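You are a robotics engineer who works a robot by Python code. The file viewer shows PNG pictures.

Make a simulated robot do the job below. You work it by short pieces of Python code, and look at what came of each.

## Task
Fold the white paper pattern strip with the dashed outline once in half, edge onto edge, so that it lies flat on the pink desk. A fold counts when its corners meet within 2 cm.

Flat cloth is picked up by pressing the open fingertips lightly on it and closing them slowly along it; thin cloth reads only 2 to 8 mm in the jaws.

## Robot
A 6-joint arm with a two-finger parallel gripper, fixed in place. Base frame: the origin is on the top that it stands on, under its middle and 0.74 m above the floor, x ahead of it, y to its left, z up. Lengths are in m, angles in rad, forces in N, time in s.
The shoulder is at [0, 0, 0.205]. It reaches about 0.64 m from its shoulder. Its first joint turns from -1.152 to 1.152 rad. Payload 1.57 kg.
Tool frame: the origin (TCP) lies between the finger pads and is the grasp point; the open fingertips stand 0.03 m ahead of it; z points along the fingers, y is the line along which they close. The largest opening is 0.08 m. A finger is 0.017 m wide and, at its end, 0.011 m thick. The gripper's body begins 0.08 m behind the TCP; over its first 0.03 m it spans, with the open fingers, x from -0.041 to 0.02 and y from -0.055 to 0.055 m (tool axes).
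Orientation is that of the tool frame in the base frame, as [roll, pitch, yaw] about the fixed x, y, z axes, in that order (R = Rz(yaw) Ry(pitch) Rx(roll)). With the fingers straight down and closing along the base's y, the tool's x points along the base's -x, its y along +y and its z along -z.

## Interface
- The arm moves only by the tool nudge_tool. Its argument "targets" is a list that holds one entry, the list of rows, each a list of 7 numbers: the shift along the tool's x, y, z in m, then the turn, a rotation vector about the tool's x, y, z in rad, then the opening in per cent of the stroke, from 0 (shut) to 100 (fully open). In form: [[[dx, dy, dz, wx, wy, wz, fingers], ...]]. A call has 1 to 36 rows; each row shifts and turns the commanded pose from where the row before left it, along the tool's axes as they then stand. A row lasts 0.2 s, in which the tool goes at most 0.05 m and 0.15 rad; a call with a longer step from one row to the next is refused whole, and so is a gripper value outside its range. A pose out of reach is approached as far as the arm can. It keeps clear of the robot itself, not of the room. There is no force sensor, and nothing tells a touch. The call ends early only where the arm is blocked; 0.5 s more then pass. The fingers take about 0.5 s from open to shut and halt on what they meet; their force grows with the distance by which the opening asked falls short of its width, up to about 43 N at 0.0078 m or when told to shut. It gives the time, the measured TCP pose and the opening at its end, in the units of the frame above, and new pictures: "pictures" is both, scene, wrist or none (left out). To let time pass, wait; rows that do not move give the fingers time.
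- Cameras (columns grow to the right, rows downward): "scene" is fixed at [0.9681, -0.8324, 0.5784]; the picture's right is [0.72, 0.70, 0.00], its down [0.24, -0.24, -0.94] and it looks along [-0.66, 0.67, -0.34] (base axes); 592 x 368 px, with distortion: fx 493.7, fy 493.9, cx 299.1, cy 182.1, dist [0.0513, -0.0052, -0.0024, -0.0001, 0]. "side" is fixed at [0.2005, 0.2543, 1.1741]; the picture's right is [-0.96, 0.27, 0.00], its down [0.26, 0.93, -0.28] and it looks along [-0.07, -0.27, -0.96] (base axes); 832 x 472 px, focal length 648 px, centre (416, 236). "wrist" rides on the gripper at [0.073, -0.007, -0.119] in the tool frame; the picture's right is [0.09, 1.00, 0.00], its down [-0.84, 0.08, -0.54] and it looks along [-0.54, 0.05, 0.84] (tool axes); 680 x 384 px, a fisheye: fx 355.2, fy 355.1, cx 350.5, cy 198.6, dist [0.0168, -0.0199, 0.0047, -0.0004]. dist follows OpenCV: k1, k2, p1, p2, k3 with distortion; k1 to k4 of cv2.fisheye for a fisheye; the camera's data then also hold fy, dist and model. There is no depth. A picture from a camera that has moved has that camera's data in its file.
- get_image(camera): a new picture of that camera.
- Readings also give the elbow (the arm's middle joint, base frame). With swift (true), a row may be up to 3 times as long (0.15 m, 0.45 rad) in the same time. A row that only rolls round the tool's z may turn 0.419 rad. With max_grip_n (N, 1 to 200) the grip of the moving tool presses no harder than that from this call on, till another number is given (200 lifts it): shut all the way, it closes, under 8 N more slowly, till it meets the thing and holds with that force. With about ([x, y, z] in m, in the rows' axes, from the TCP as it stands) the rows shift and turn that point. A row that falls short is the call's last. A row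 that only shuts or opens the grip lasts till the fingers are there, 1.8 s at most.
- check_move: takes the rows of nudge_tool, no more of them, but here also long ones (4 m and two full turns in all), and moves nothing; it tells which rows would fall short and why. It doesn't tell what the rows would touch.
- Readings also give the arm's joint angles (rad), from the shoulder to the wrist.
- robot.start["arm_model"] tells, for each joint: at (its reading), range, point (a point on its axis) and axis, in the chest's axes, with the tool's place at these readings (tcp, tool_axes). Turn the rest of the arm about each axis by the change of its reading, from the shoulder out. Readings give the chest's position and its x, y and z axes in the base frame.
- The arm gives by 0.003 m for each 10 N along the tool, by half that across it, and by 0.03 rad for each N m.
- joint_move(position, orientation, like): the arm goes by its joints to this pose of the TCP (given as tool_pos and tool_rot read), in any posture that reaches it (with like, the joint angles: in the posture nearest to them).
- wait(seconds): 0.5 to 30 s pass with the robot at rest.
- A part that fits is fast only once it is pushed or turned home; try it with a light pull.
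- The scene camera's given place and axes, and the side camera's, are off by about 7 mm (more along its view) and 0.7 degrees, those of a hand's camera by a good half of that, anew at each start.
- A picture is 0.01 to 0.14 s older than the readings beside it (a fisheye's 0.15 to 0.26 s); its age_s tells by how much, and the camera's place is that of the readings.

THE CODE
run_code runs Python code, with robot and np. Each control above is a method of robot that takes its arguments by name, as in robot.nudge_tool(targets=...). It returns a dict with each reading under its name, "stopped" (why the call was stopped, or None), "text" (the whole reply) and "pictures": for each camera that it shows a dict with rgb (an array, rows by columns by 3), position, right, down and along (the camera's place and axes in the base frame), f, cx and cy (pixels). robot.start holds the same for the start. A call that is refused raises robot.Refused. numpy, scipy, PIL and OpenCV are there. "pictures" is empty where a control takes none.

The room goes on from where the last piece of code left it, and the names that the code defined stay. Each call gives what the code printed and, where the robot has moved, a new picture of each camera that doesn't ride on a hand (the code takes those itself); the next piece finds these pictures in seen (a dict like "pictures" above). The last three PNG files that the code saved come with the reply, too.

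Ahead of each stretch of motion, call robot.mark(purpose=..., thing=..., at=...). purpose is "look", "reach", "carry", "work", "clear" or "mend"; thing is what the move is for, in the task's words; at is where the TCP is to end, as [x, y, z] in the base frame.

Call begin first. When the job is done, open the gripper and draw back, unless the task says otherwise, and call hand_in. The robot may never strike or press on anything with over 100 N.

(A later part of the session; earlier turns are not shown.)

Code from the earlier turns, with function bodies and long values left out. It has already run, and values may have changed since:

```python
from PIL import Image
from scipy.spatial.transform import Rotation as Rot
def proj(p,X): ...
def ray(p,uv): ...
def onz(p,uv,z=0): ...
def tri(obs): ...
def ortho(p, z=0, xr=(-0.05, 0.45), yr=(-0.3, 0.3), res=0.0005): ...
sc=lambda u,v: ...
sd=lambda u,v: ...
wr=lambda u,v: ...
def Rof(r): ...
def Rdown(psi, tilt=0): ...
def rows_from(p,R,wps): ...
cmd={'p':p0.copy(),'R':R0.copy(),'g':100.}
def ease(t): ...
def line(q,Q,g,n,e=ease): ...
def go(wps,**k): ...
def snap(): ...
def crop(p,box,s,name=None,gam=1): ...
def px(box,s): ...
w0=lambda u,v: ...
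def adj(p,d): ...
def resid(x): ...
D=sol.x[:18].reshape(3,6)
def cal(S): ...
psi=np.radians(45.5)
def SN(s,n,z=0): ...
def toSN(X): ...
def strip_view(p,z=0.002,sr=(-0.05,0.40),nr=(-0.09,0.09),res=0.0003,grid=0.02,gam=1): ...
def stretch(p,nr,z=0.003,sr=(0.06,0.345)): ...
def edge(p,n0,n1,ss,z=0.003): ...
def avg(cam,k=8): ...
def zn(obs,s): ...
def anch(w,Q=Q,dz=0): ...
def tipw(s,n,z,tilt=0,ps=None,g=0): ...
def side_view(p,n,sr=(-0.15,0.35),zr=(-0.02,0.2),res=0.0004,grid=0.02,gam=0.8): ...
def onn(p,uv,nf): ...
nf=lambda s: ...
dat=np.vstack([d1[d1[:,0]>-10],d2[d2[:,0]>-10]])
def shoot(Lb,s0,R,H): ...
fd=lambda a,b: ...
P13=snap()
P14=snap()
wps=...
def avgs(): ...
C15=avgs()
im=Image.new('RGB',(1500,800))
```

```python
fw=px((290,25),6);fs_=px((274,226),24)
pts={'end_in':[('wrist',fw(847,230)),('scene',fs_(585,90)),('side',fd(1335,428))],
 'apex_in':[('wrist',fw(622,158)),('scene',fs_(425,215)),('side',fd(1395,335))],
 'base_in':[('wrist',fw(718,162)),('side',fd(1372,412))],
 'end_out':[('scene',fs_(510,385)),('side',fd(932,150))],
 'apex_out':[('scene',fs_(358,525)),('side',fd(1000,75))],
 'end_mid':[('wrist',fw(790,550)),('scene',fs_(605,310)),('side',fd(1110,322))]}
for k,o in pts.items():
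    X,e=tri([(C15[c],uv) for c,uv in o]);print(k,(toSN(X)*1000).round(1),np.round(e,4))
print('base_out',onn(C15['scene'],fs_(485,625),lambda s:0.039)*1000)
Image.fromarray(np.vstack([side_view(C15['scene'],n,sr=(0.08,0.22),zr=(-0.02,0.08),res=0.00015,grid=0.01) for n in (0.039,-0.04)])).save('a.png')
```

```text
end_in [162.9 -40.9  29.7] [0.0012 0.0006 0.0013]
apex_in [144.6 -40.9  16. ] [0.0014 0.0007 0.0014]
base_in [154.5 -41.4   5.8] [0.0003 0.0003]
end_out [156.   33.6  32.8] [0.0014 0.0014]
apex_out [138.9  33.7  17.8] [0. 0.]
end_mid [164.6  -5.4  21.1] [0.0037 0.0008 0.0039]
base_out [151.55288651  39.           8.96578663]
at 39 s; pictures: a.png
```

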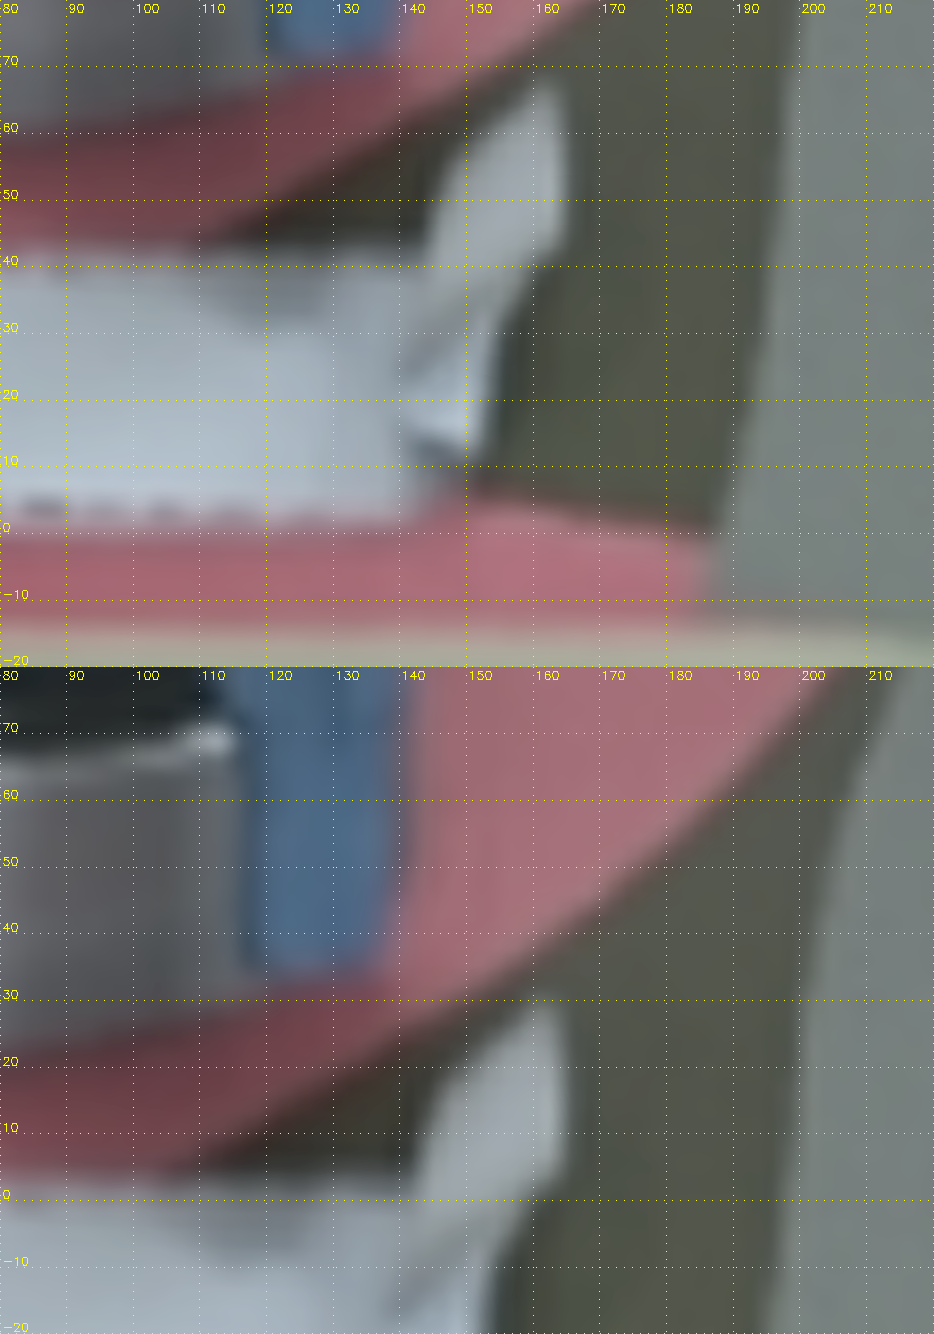

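```python
import mujoco, time
from PIL import ImageDraw
class Sim:
    N=24;a=0.334/24
    def __init__(s,x0,rest=None,Lb=0.07,thy=0.5,mud=0.6,muf=1.2,hand=(0.3,0.2,0,0.08),ang=None):
        N,a=s.N,s.a;m=0.002;s.k=Lb**3*m*9.81/a**2;s.thy=thy
        b=''
        for i in range(N):
            j=('<joint type="slide" axis="1 0 0" damping="0.005"/><joint type="slide" axis="0 0 1" damping="0.005"/><joint axis="0 -1 0" armature="1e-7"/>' if i==0 else f'<joint axis="0 -1 0" stiffness="{s.k}" damping="{s.k*0.03}" armature="2e-6"/>')
            b+=f'<body pos="{x0 if i==0 else a} 0 {0.0005 if i==0 else 0}">{j}<geom type="capsule" size="0.0005" fromto="0 0 0 {a} 0 0" mass="{m}" friction="0.4" contype="1" conaffinity="1"/>'
        b+='</body>'*N
        fin=lambda g:f'<body><joint name="f{g}" type="slide" axis="{g} 0 0" damping="200"/><geom type="box" size=".003 .01 .055" pos="{g*.003} 0 .055" mass="0.1" friction="{muf}" priority="2" contype="2" conaffinity="1"/><geom type="capsule" size=".005" fromto="{g*.006} 0 .005 {g*.006} 0 .11" mass="0.1" friction="{muf}" priority="2" contype="2" conaffinity="1"/></body>'
        x=f'''<mujoco><option timestep="0.0002" integrator="implicitfast" cone="elliptic" impratio="10"/><default><geom solref="0.001 1" solimp="0.99 0.999 0.0005"/></default><worldbody><geom type="plane" size="1 1 .1" friction="{mud}" priority="1" contype="1" conaffinity="1"/>{b}
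        <body gravcomp="1"><joint name="hx" type="slide" axis="1 0 0" damping="100"/><joint name="hz" type="slide" axis="0 0 1" damping="100"/><joint name="hr" axis="0 -1 0" damping="2" armature="0.01"/><inertial pos="0 0 0" mass="0.3" diaginertia=".001 .001 .001"/>{fin(-1)}{fin(1)}</body></worldbody>
        <actuator><position joint="hx" kp="6000"/><position joint="hz" kp="3300"/><position joint="hr" kp="60"/><position joint="f-1" kp="10000" forcerange="-20 20"/><position joint="f1" kp="10000" forcerange="-20 20"/></actuator></mujoco>'''.replace('<body><joint name="f','<body gravcomp="1"><joint name="f')
        s.m=mujoco.MjModel.from_xml_string(x);s.d=mujoco.MjData(s.m)
        if rest is not None: s.m.qpos_spring[3:N+2]=rest;s.d.qpos[3:N+2]=rest if ang is None else ang
        s.h=np.array(hand,float);s.d.qpos[N+2:]=s.d.ctrl[:]=s.c(s.h);s.fr=[];mujoco.mj_forward(s.m,s.d)
    def c(s,h): return [h[0],h[1],h[2],h[3]/2,h[3]/2]
    def move(s,h,T,keep=True):
        n=int(T/0.001);h=np.array(h,float);h0=s.h;q=s.d.qpos[3:s.N+2];r=s.m.qpos_spring[3:s.N+2]
        for i in range(n):
            s.d.ctrl[:]=s.c(h0+(h-h0)*(i+1)/n);mujoco.mj_step(s.m,s.d,5)
            r[:]=q-np.clip(q-r,-s.thy,s.thy)
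        s.h=h
        if keep:s.fr.append((s.pts(),s.d.qpos[s.N+2:].copy()))
    def pts(s):
        q=s.d.qpos;th=np.cumsum(q[2:s.N+2]);p=s.d.xpos[1][[0,2]]
        return np.vstack([p,p+np.cumsum(s.a*np.c_[np.cos(th),np.sin(th)],0)])
    def rest(s): return np.degrees(s.m.qpos_spring[3:s.N+2]).round().astype(int)
def draw(frs,name,xr=(-0.2,0.35),zr=(-0.01,0.16),sc=1300,cols=2,extra=None):
    W,H=int((xr[1]-xr[0])*sc),int((zr[1]-zr[0])*sc);im=Image.new('RGB',(W*cols,H*((len(frs)+cols-1)//cols)),'white')
    for i,(p,h) in enumerate(frs):
        t=Image.new('RGB',(W,H),'white');d=ImageDraw.Draw(t);f=lambda q:[((x-xr[0])*sc,(zr[1]-z)*sc) for x,z in q]
        d.line(f([(xr[0],0),(xr[1],0)]),'pink',2);d.rectangle([0,0,W-1,H-1],outline='grey');d.text((4,4),str(i),'black')
        R=np.array([[np.cos(h[2]),-np.sin(h[2])],[np.sin(h[2]),np.cos(h[2])]])
        for g,o in((-1,h[3]),(1,h[4])): d.polygon(f([h[:2]+R@[g*(o+x),z] for x,z in[(0,0),(.007,0),(.011,.004),(.011,.11),(0,.11)]]),fill='lightblue')
        d.line(f(p),'black',1);x,y=f(p[12:13])[0];d.ellipse([x-2,y-2,x+2,y+2],fill='red')
        if extra is not None:
            for x,y in f(extra): d.ellipse([x-1,y-1,x+1,y+1],fill='green')
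        im.paste(t,((i%cols)*W,(i//cols)*H))
    im.save(name)
# replay of the first pinch and lift
frs=[];t0=time.time()
for Lb,thy,mud in [(0.055,0.5,0.6),(0.07,0.5,0.6),(0.085,0.5,0.6),(0.07,0.35,0.6),(0.07,0.5,0.9),(0.055,0.35,0.4)]:
    rest=np.zeros(23);ang=np.zeros(23);ang[19]=np.pi/2;ang[21]=-np.pi+0.04;rest=ang-np.clip(ang,-thy,thy)
    S=Sim(-0.002,rest,Lb,thy,mud,hand=(0.2768,0.001,0,0.0025),ang=ang)
    S.move((0.2768,0.001,0,-0.002),0.1,False)
    for t in np.arange(1,13)/12:
        a_=np.radians(85)*ease(t);S.move((0.165+0.1125*np.cos(a_),0.001+0.107*np.sin(a_),0,-0.002),0.2,t==1)
    frs+=S.fr;print(Lb,thy,mud,S.pts()[0].round(3),S.rest(),round(time.time()-t0))
draw(frs,'a.png',xr=(-0.15,0.3),sc=1600,extra=dat/1000)
```

```text
0.055 0.5 0.6 [-0.001  0.   ] [   0    0    0    0    0    0    0    0    0    0    0    0    0    0
    0    0    0    0    0   58    0 -149    0] 6
0.07 0.5 0.6 [-0.049  0.001] [   0    0    0    0    0    0    0    0    0    0    0    0    0    0
    0    0    0    0    0   61    0 -149    0] 8
0.085 0.5 0.6 [-0.064  0.001] [   0    0    0    0    0    0    0    0    0    0    0    0    0    0
    0    0    0    0    0   61    0 -149    0] 11
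0.07 0.35 0.6 [-0.054  0.   ] [   0    0    0    0    0    0    0    0    0    0    0    0    0    0
    0    0    0    0    0   70    0 -158    0] 15
0.07 0.5 0.9 [-0.001  0.   ] [   0    0    0    0    0    0    0    0    0    0    0    0    0    0
    0    0    0    0    0   61    0 -149    0] 22
0.055 0.35 0.4 [-0.037  0.   ] [   0    0    0    0    0    0    0    0    0    0    0    0    0    0
    0    0    0    0    0   61    0 -158    0] 26
at 39 s; pictures: a.png
```

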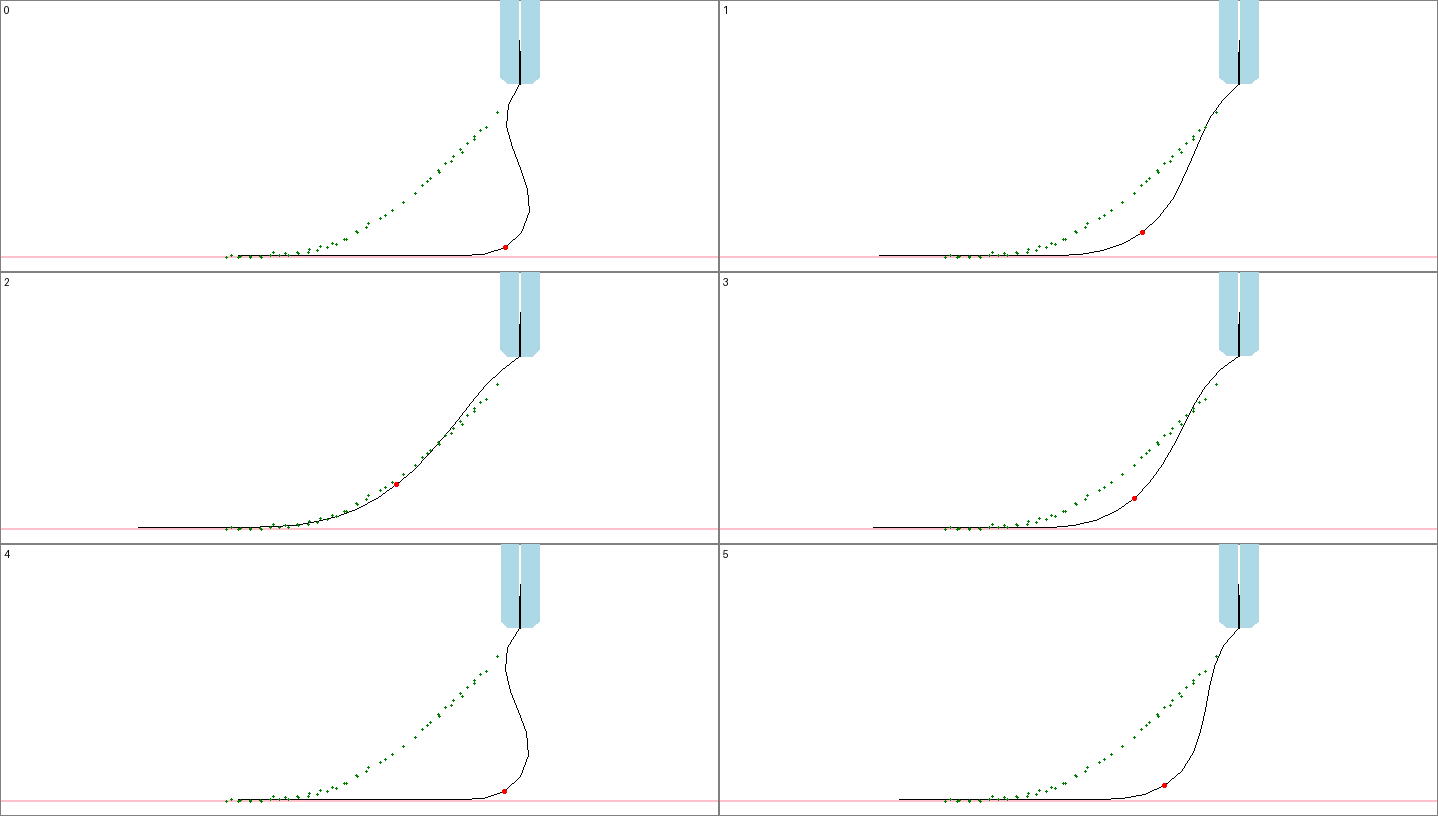

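```python
Lb=0.08
frs=[]
def R_(d):
    r=np.zeros(23)
    for k,v in d.items(): r[k]=np.radians(v)
    return r
# hinge index 11 = middle ; 19,20,21 = h4,h3,h2
for d in [{11:150},{11:135},{11:120},{11:110},{11:150,9:-30,13:-30},{11:150,9:-15,13:-15},{11:130,10:15,12:15},{11:150,3:-30,2:-30,1:30},{11:150,19:-30,20:-30,21:30},{11:150,19:30,20:30,21:-30}]:
    ang=np.zeros(23);ang[11]=np.radians(165)
    S=Sim(-0.1,R_(d),Lb,0.7,hand=(0.3,0.2,0,0.08),ang=R_({k:(v if k!=11 else min(v+15,165)) for k,v in d.items() if k>=10}));S.move(S.h,1.5);frs+=S.fr
    p=S.pts();print(d,'H %.0f'%(p[:,1].max()*1000),'gap %.0f'%(np.linalg.norm(p[0]-p[-1])*1000))
draw(frs,'a.png',xr=(-0.15,0.15),zr=(-0.01,0.1),sc=1600,cols=3)
# ironing
S=Sim(-0.139,R_({19:30,20:110,21:-105}),Lb,0.5,hand=(0.122,0.03,0,0.0))
S.move(S.h,0.3)
def anc(sI,w,tilt,z=-0.001): return (sI+w/2*np.cos(tilt),z+w/2*np.sin(tilt),tilt,w)
S.move(anc(0.122,0.002,0.04),0.6)
for w in np.linspace(0.002,0.079,9)[1:]: S.move(anc(0.122,w,0.04),0.3)
S.move((0.16,0.05,0,0.079),0.6);S.move(S.h,0.5)
print(S.rest());draw(S.fr,'b.png',xr=(0.05,0.25),zr=(-0.01,0.07),sc=2400,cols=3)
```

```text
{11: 150} H 8 gap 1
{11: 135} H 13 gap 1
{11: 120} H 20 gap 2
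{11: 110} H 24 gap 3
{11: 150, 9: -30, 13: -30} H 12 gap 2
{11: 150, 9: -15, 13: -15} H 8 gap 1
{11: 130, 10: 15, 12: 15} H 11 gap 1
{11: 150, 3: -30, 2: -30, 1: 30} H 12 gap 4
{11: 150, 19: -30, 20: -30, 21: 30} H 23 gap 24
{11: 150, 19: 30, 20: 30, 21: -30} H 22 gap 7
[   0    0    0    0    0    0    0    0    0    0    0    0    0    0
    0    0    0    0    0   30   89 -105    0]
at 39 s; pictures: a.png, b.png
```

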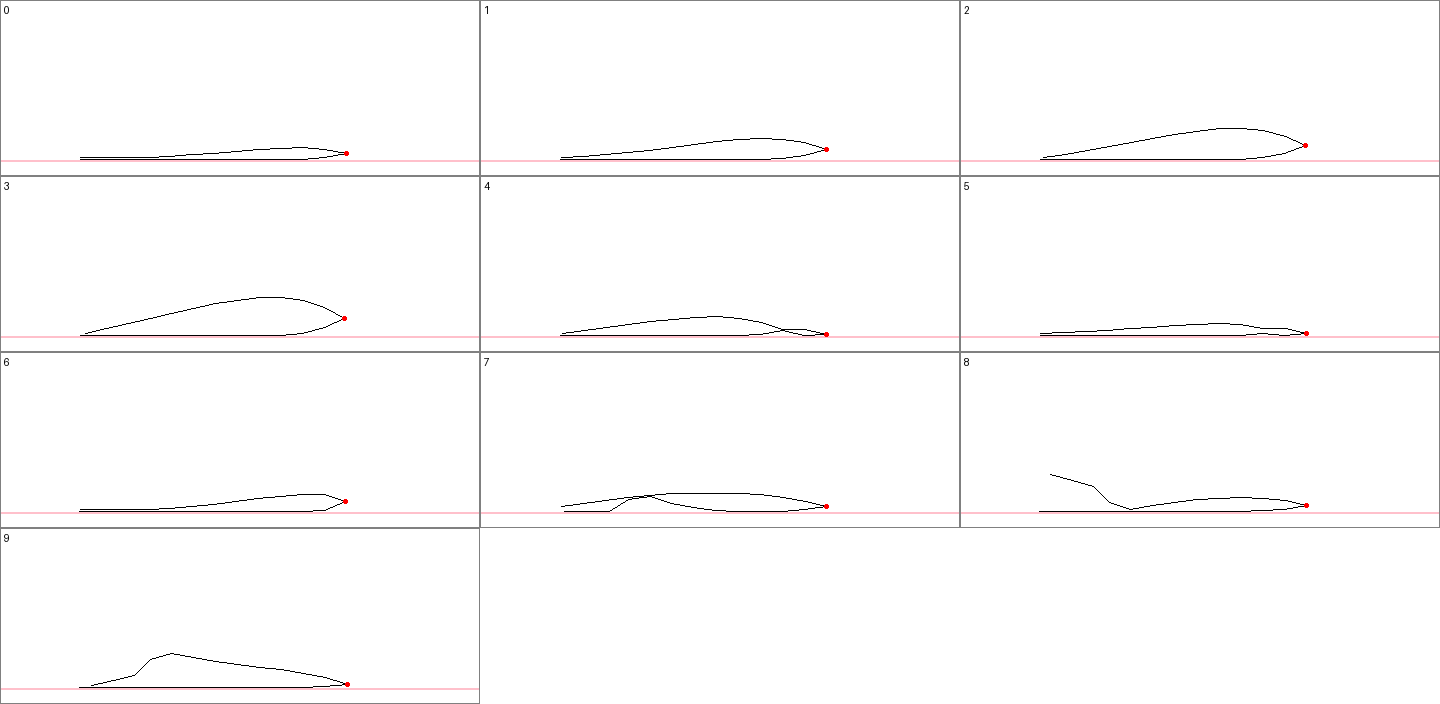

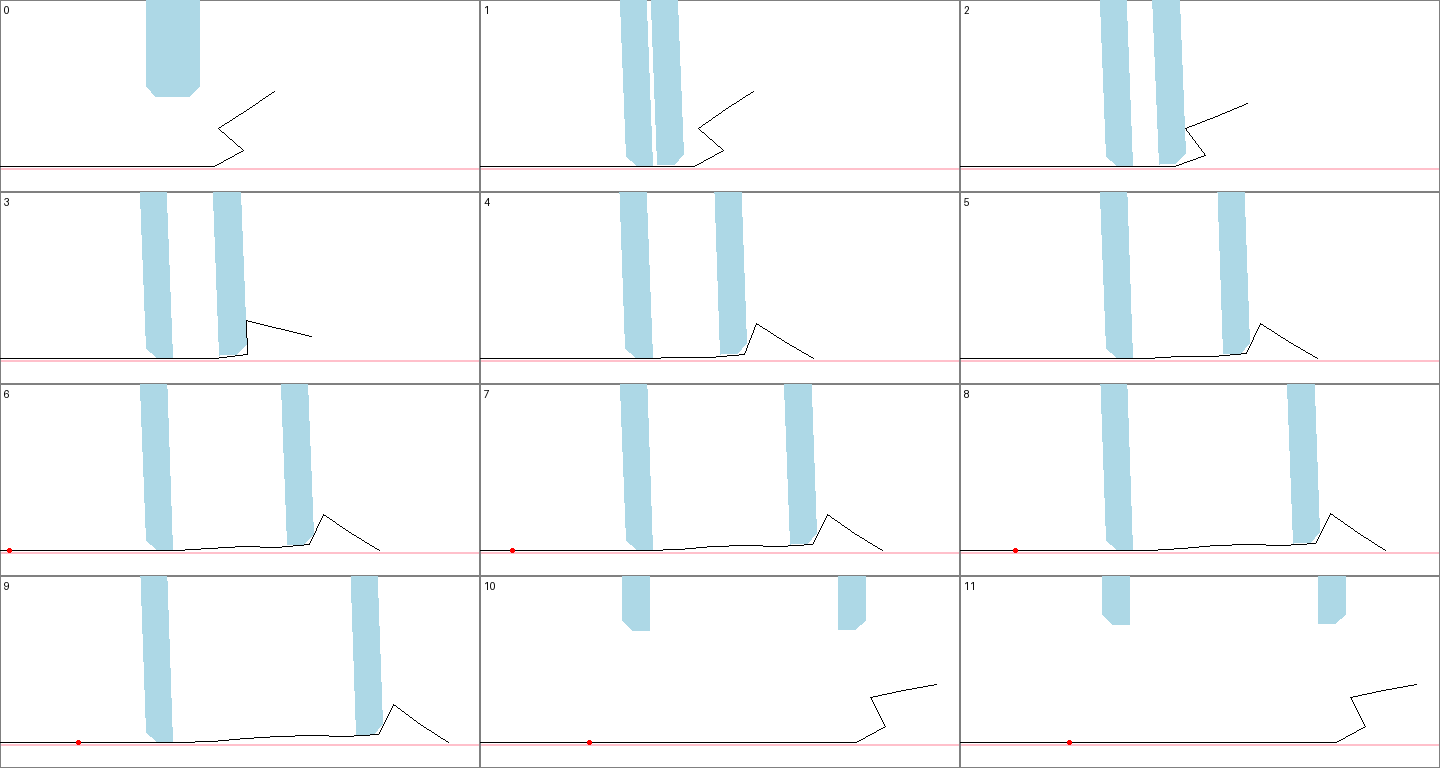

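```python
_init=Sim.__init__
def mk(*a,**k):
    S=Sim(*a,**k);f=15
    S.m.actuator_gainprm[:,0]*=f;S.m.actuator_biasprm[:,1]*=f;S.m.actuator_forcerange[3:]*=4
    S.m.dof_damping[S.N+2:]*=f*0.6
    return S
S=mk(-0.139,R_({19:30,20:110,21:-105}),Lb,0.5,hand=(0.122,0.03,0,0.0))
S.move(S.h,0.3)
S.move(anc(0.122,0.002,0.04),0.6)
for w in np.linspace(0.002,0.079,9)[1:]: S.move(anc(0.122,w,0.04),0.3)
S.move((0.16,0.05,0,0.079),0.6);S.move(S.h,0.5)
print(S.rest());draw(S.fr,'b.png',xr=(0.05,0.25),zr=(-0.01,0.07),sc=2400,cols=3)
frs=[]
for w0,w1,off in [(0.056,0.030,0),(0.079,0.040,0),(0.056,0.022,0.003)]:
    S=mk(-0.167,R_({11:-2,10:-1,12:-1}),Lb,0.5,hand=(off,0.01,0,w0))
    S.move((off,-0.0005,0,w0),0.3,False)
    S.move((off,-0.0005,0,(w0+w1)/2),0.5);S.move((off,-0.0005,0,w1),0.5);print(S.rest())
    for z,f in [(0.01,0.75),(0.03,0.4),(0.055,0.0)]: S.move((off,z,0,w1*f),0.3)
    S.move((off,0.12,0,-0.002),0.6)
    print(w0,w1,S.rest());frs+=S.fr
draw(frs,'a.png',xr=(-0.12,0.12),zr=(-0.01,0.16),sc=1050,cols=6)
```

```text
[  0   0   0   0   0   0   0   0   0   0   0   0   0   0   0   0   0   0
   0  29  36 -44   0]
[  0   0   0   0   0   0   0   0   0   0  14 -56  14   0   0   0   0   0
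   0   0   0   0   0]
0.056 0.03 [  0   0   0   0   0   0   0   0   0   0  14 -56  14   0   0   0   0   0
   0   0   0   0   0]
[  0   0   0   0   0   0   0   0   0  26  -1 -79  -1  25   0   0   0   0
   0   0   0   0   0]
0.079 0.04 [   0    0    0    0    0    0    0    0    0   27   -1 -147   -1   27
    0    0    0    0    0    0    0    0    0]
[  0   0   0   0   0   0   0   0   0   0  28 -85  28   0   0   0   0   0
   0   0   0   0   0]
0.056 0.022 [   0    0    0    0    0    0    0    0    0    0   30 -147   30    0
    0    0    0    0    0    0    0    0    0]
at 39 s; pictures: b.png, a.png
```

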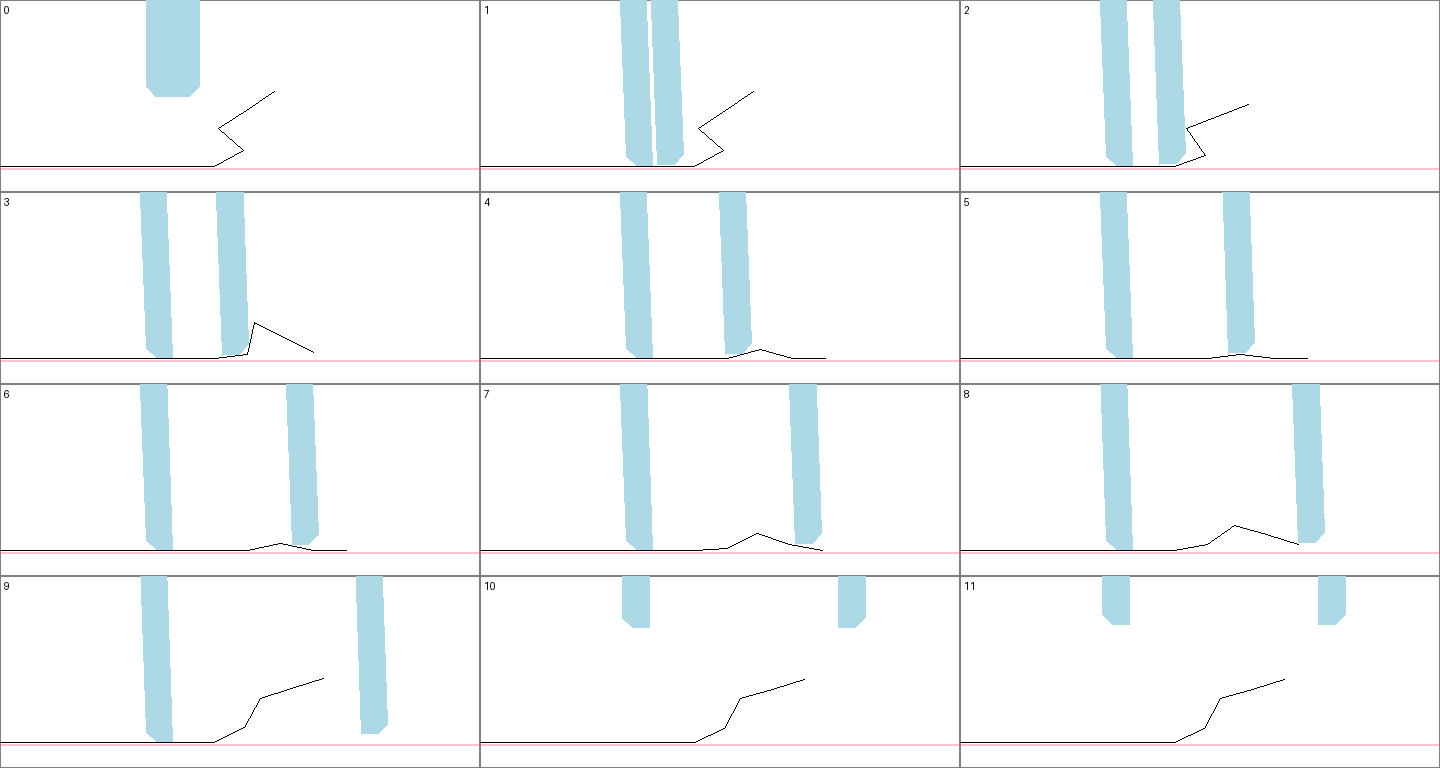

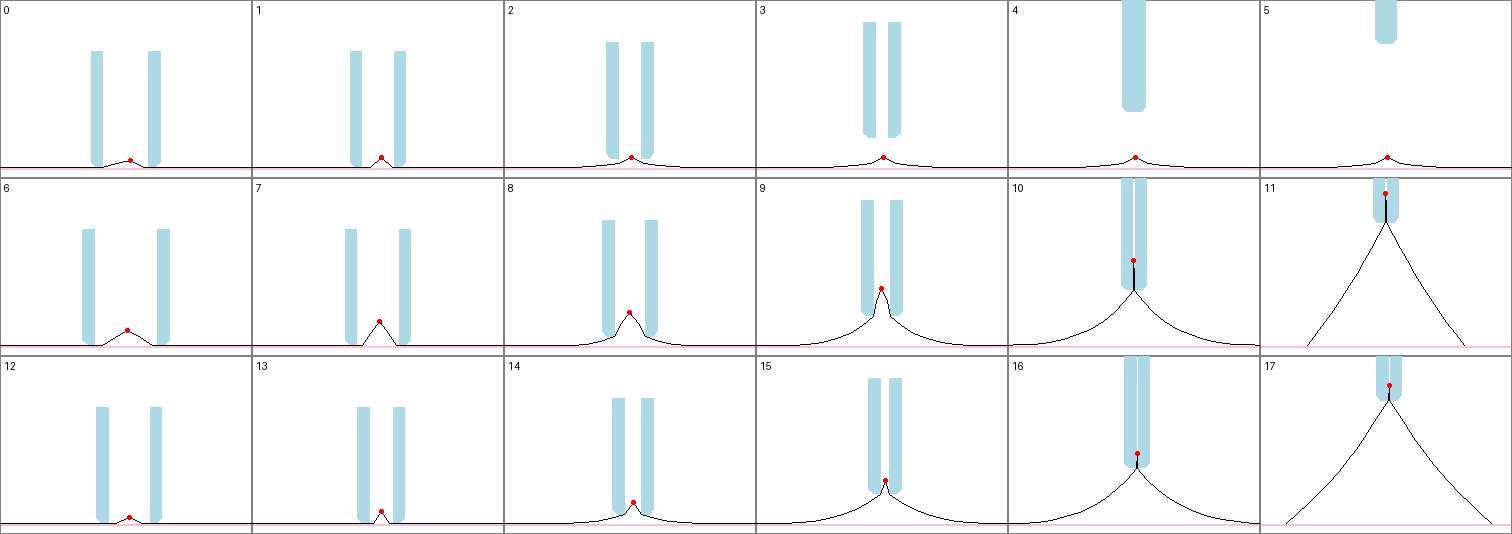

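```python
def Rh(tilt=0,lean=0,ps=None):
    ps=psi if ps is None else ps
    return Rot.from_rotvec(lean*np.array([np.cos(ps),np.sin(ps),0])).as_matrix()@Rdown(ps,tilt)
def tw(s,n,z,w=0,tilt=0,lean=0,ps=None,pin=0):
    # (s,n,z): tip centre, or inner tip edge of finger I (pin=-1) / O (pin=+1)
    Q=Rh(tilt,lean,ps);return (SN(s,n,z)-Q@np.array([0,pin*w/2,0.03]),Q,min(max(w,0)/0.08*100,100))
def chk(wps): return robot.check_move(targets=[rows_from(cmd['p'],cmd['R'],wps)])['text']
for lean in (0,0.03,0.05,0.08):
    print('iron',lean,chk([tw(0.118,-0.002,0,0,0.03,lean,pin=-1)]))
    print('mid',lean,chk([tw(0.028,-0.006,0.05,0.079,0,lean),tw(0.028,-0.006,0,0.079,0,lean)]))
for z in (0.06,0.1,0.15): print(z,chk([tw(0.028,-0.006,z,0,0,0.0)]))
```

```text
iron 0 every row is in reach
mid 0 would fall short: row 2 (row 2: joint 3 at its end (1 is at the shoulder); short by 0.031 m and 0.0 rad; no clear posture reaches the last pose from here; it does with the tool turned by [-0.192, 0.175, 0.0] rad about the base axes)
iron 0.03 every row is in reach
mid 0.03 would fall short: row 2 (row 2: joint 3 at its end (1 is at the shoulder); short by 0.017 m and 0.0 rad; no clear posture reaches the last pose from here; it does with the tool turned by [-0.192, 0.175, 0.0] rad about the base axes)
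iron 0.05 every row is in reach
mid 0.05 every row is in reach
iron 0.08 every row is in reach
mid 0.08 every row is in reach
0.06 every row is in reach
0.1 every row is in reach
0.15 every row is in reach
at 39 s; pictures: scene, side
```

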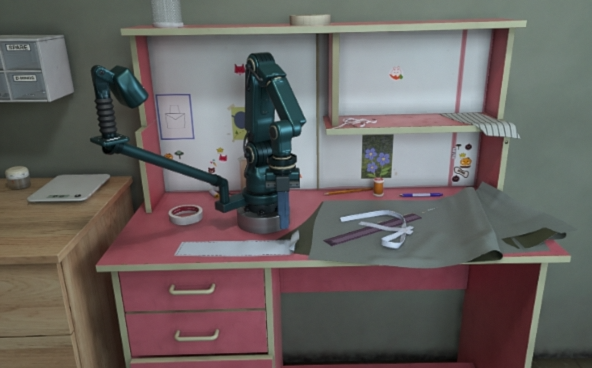

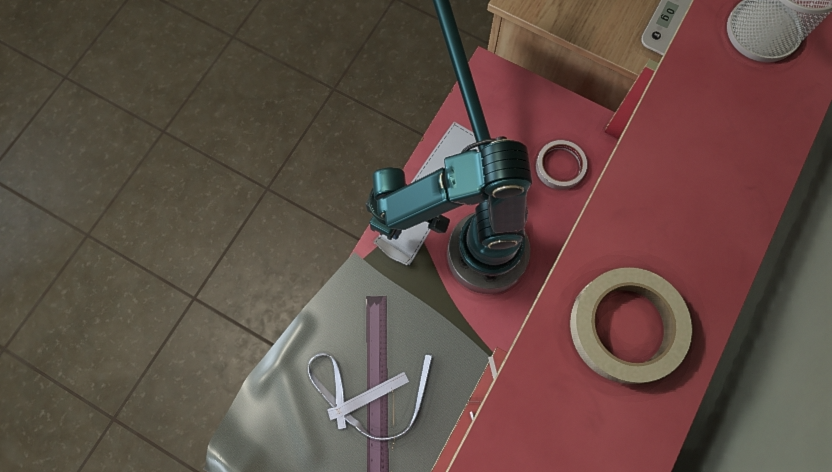

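```python
robot.mark(purpose='mend',thing='unfold the crinkled end of the white paper pattern strip',at=SN(0.15,-0.001,0.031).round(4).tolist())
tl=lambda w: min(0.05,0.0013/max(w,1e-4)+0.12*w)
wps=line(*tw(0.117,-0.001,-0.001,0.004,tl(0.004),0.02,pin=-1),7)
wps+=[tw(0.117,-0.001,-0.001,w,tl(w),0.02,pin=-1) for w in np.linspace(0.004,0.032,8)]
r16=go(wps)
P16=snap()
crop(P16['wrist'],(200,20,600,260),4,'a.png',0.8)
crop(P16['scene'],(240,215,330,265),14,'b.png',0.8)
```

```text
stopped None t 42.5 pos [0.1572, -0.0623, 0.0324] cmd [ 0.1568 -0.0645  0.0297] rot [3.104, -0.019, 2.365] err [ 0.007 -0.001 -0.   ] w 0.0312 j [0.192, 0.243, 0.0, 2.529, 0.119, 0.367, 0.475]
at 43 s; pictures: scene, side, a.png, b.png
```

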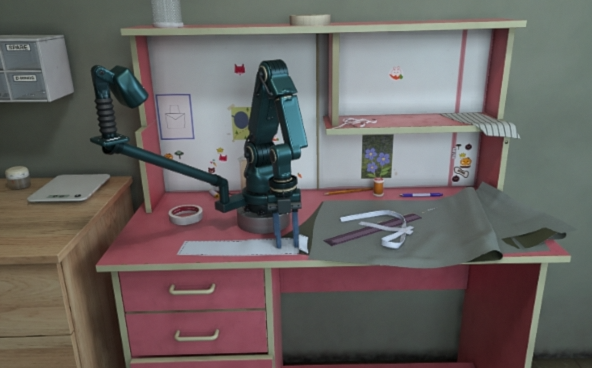

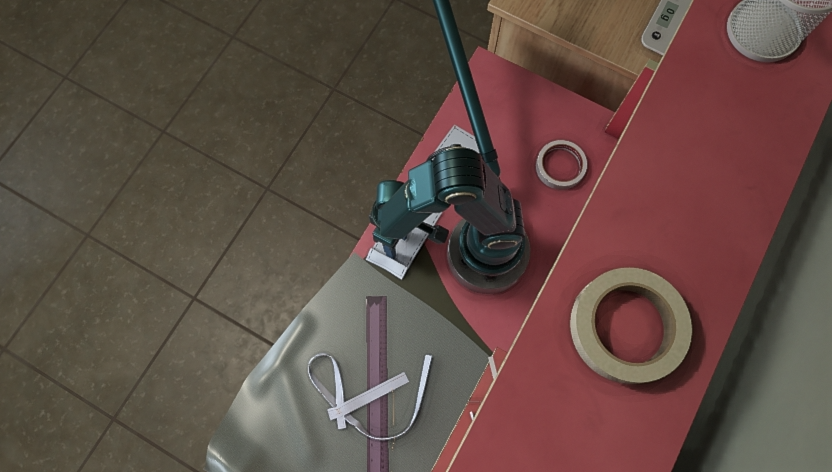

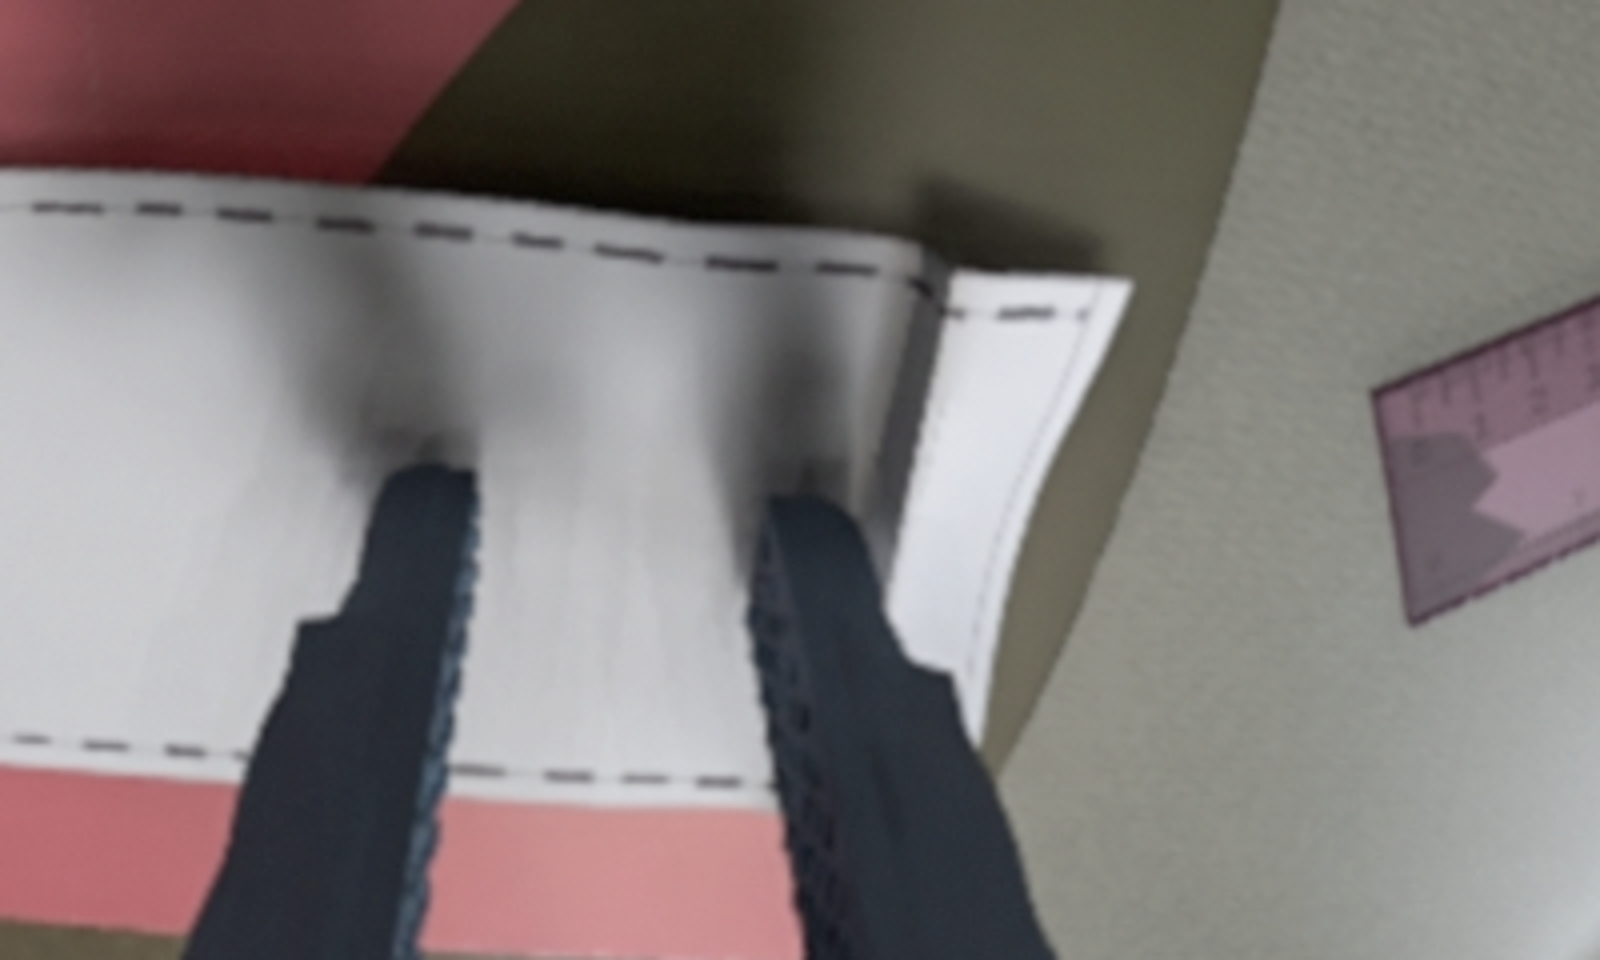

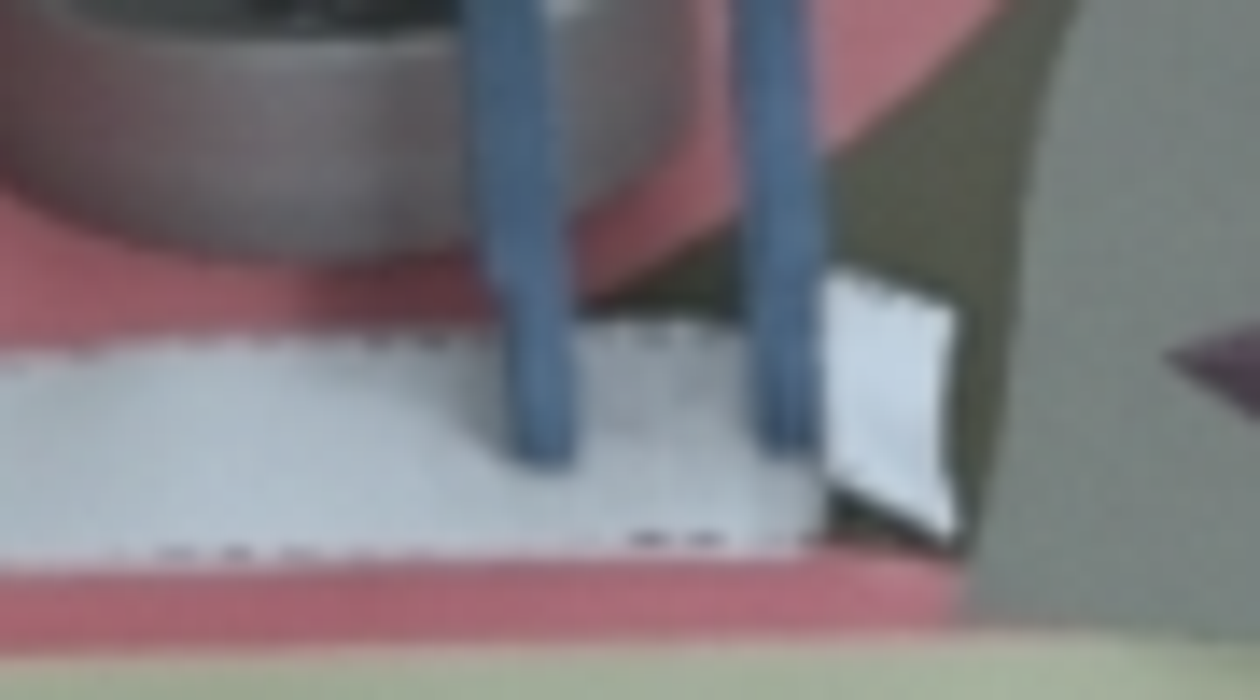

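```python
wps=[tw(0.117,-0.001,-0.002,w,tl(w)+0.003,0.02,pin=-1) for w in np.linspace(0.032,0.046,6)]
r17=go(wps)
P17=snap()
crop(P17['wrist'],(200,20,600,260),4,'a.png',0.8)
crop(P17['scene'],(240,215,330,265),14,'b.png',0.8)
Image.fromarray(np.vstack([strip_view(cal(S)['wrist'],0.001,sr=(-0.1,0.3),nr=(-0.06,0.07)) for S in (P16,P17)])).save('c.png')
```

```text
stopped None t 44.0 pos [0.1618, -0.0578, 0.0331] cmd [ 0.1618 -0.0593  0.0288] rot [3.112, -0.017, 2.365] err [ 0.007 -0.003 -0.   ] w 0.0452 j [0.15, 0.25, 0.0, 2.519, 0.093, 0.368, 0.541]
at 44 s; pictures: scene, side, a.png, b.png, c.png
```

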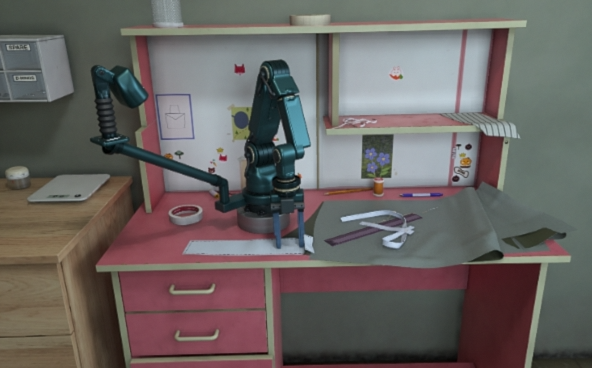

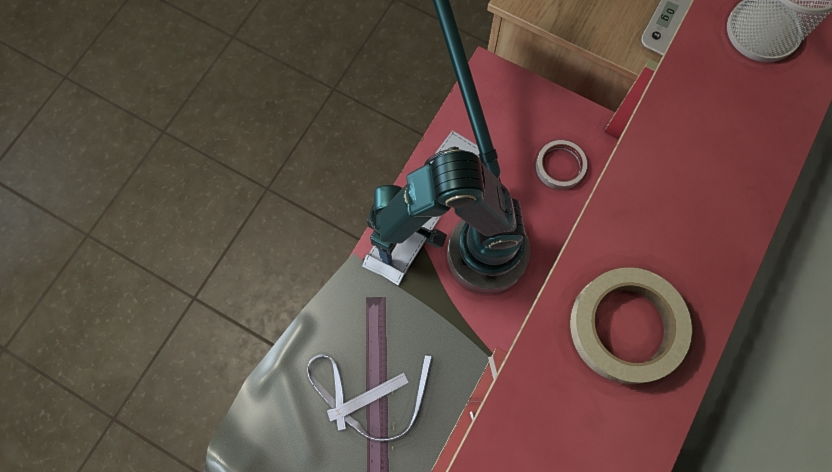

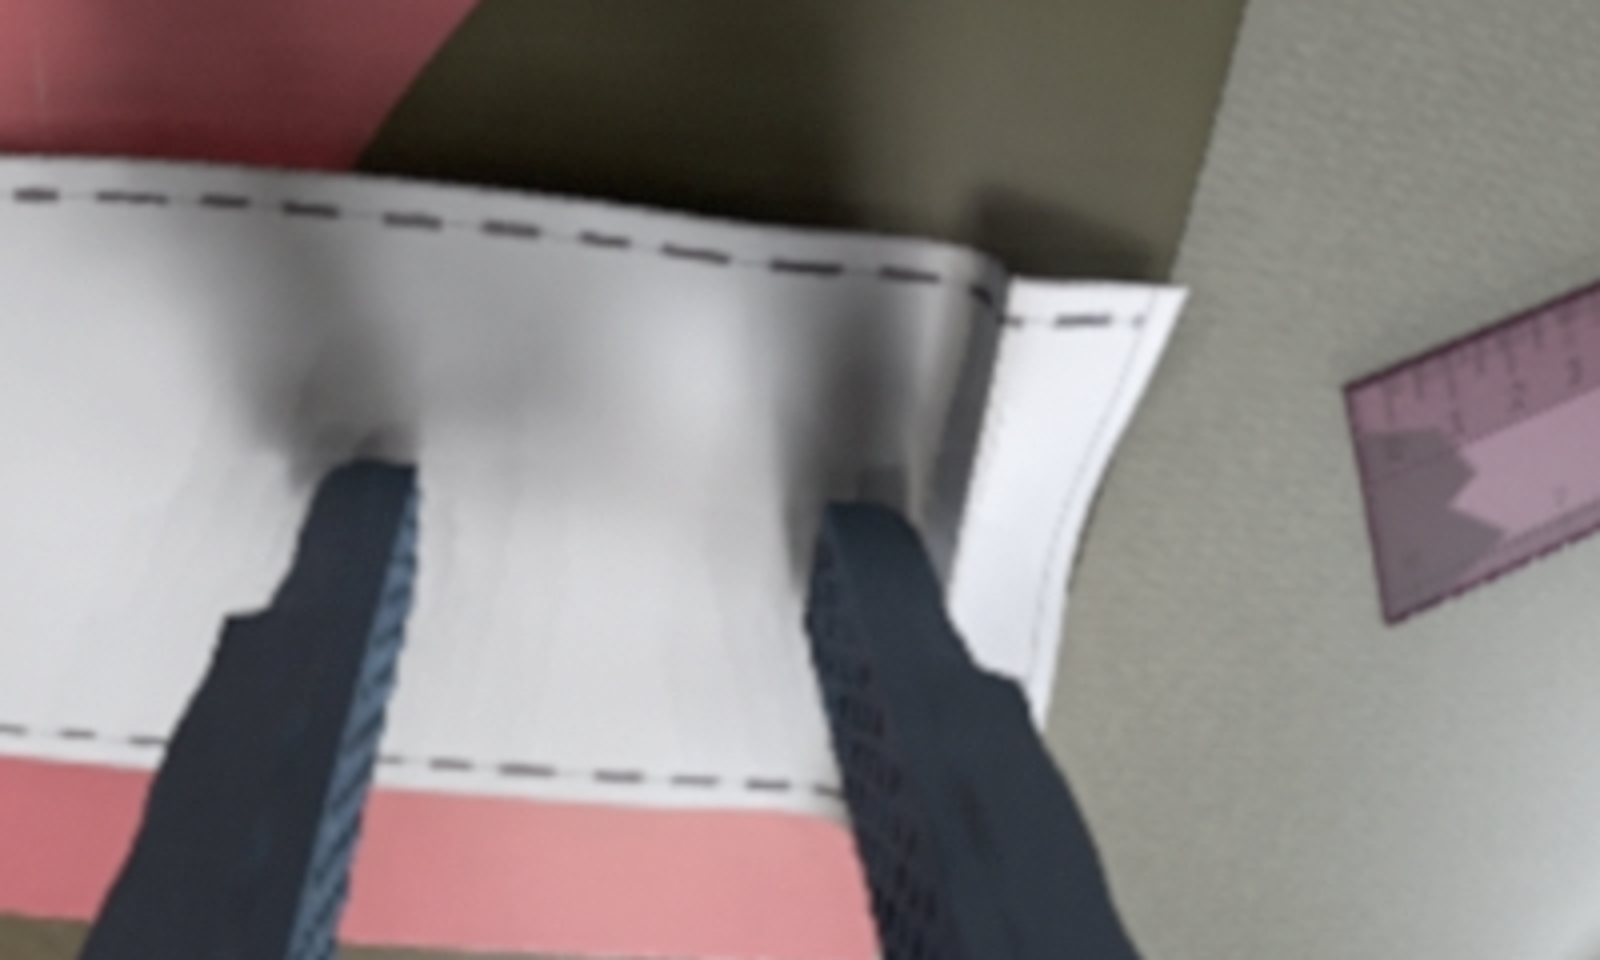

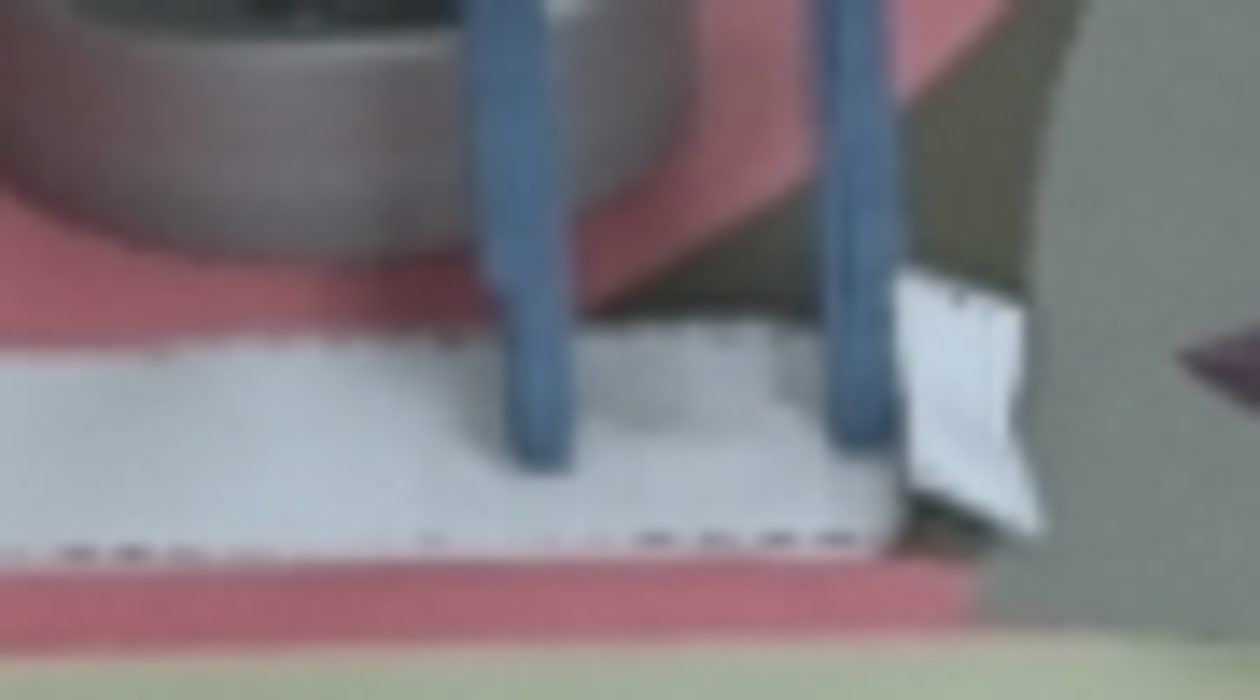

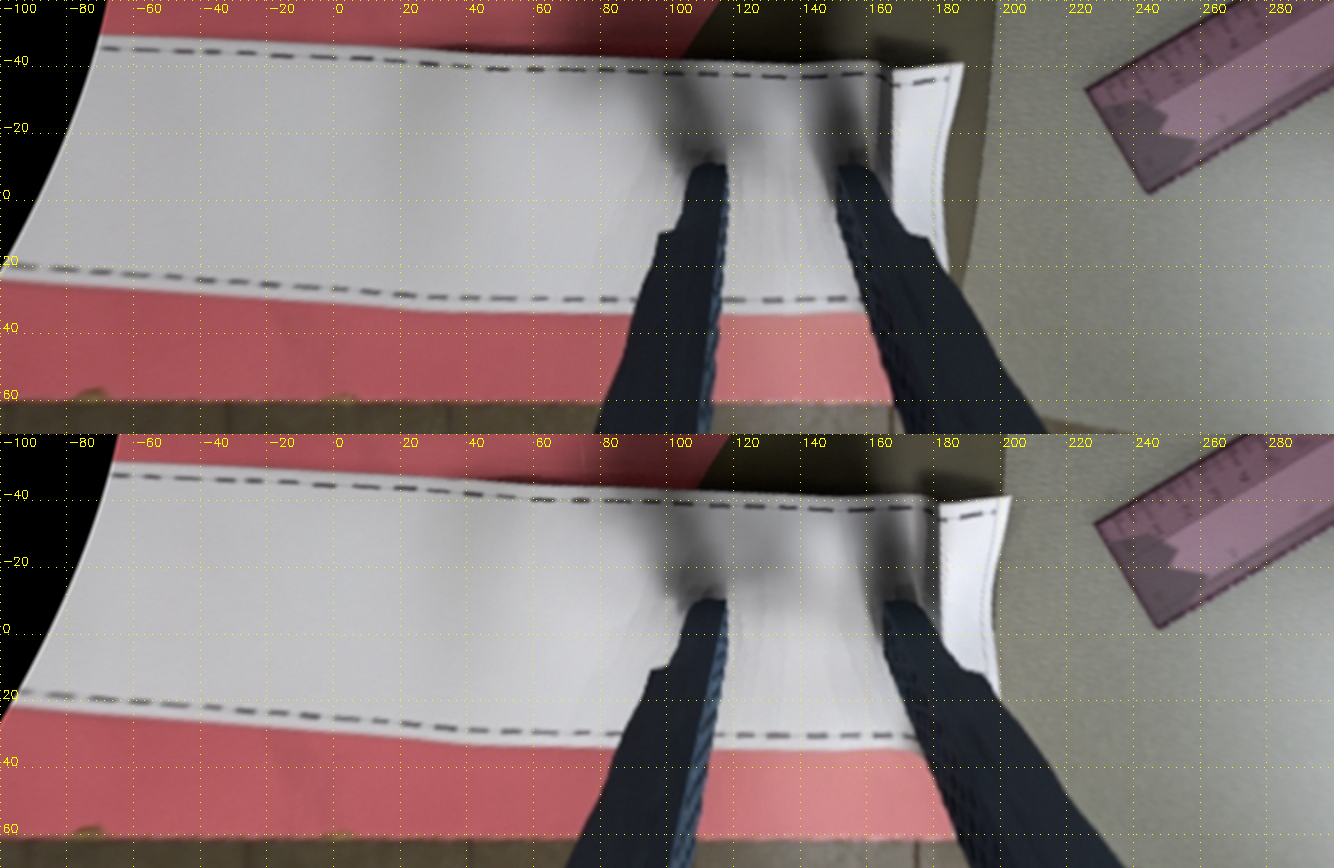

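```python
def sweep(w,zc,sI=0.117,n=-0.001,lean=0.02,z0=-0.002):
    t=np.arcsin(zc/(w+0.016))+0.12*w
    return tw(sI,n,z0+0.007*np.sin(t),w,t,lean+0.15*t,pin=-1)
seq=[(42,2.5),(38,5),(36,8),(35,10.5),(38,11.5),(42,11.5),(46,11.5),(50,11),(54,10.5),(58,9.5)]
wps=[sweep(w/1000,z/1000) for w,z in seq]
print([chk([x]) for x in wps[2:5]])
t=chk(wps);print(t)
if 'every' in t:
    r18=go(wps)
    P18=snap()
    crop(P18['wrist'],(200,20,600,260),4,'a.png',0.8)
    crop(P18['scene'],(240,215,330,265),14,'b.png',0.8)
    Image.fromarray(np.vstack([strip_view(cal(S)['wrist'],0.001,sr=(-0.1,0.3),nr=(-0.06,0.07)) for S in (P17,P18)])).save('c.png')
```

```text
['every row is in reach', 'every row is in reach', 'every row is in reach']
every row is in reach
stopped None t 46.7 pos [0.1659, -0.0552, 0.0378] cmd [ 0.1643 -0.0579  0.0326] rot [3.011, -0.036, 2.365] err [ 0.005 -0.004 -0.001] w 0.0577 j [0.269, 0.243, 0.0, 2.464, 0.328, 0.422, 0.211]
at 47 s; pictures: scene, side, a.png, b.png, c.png
```

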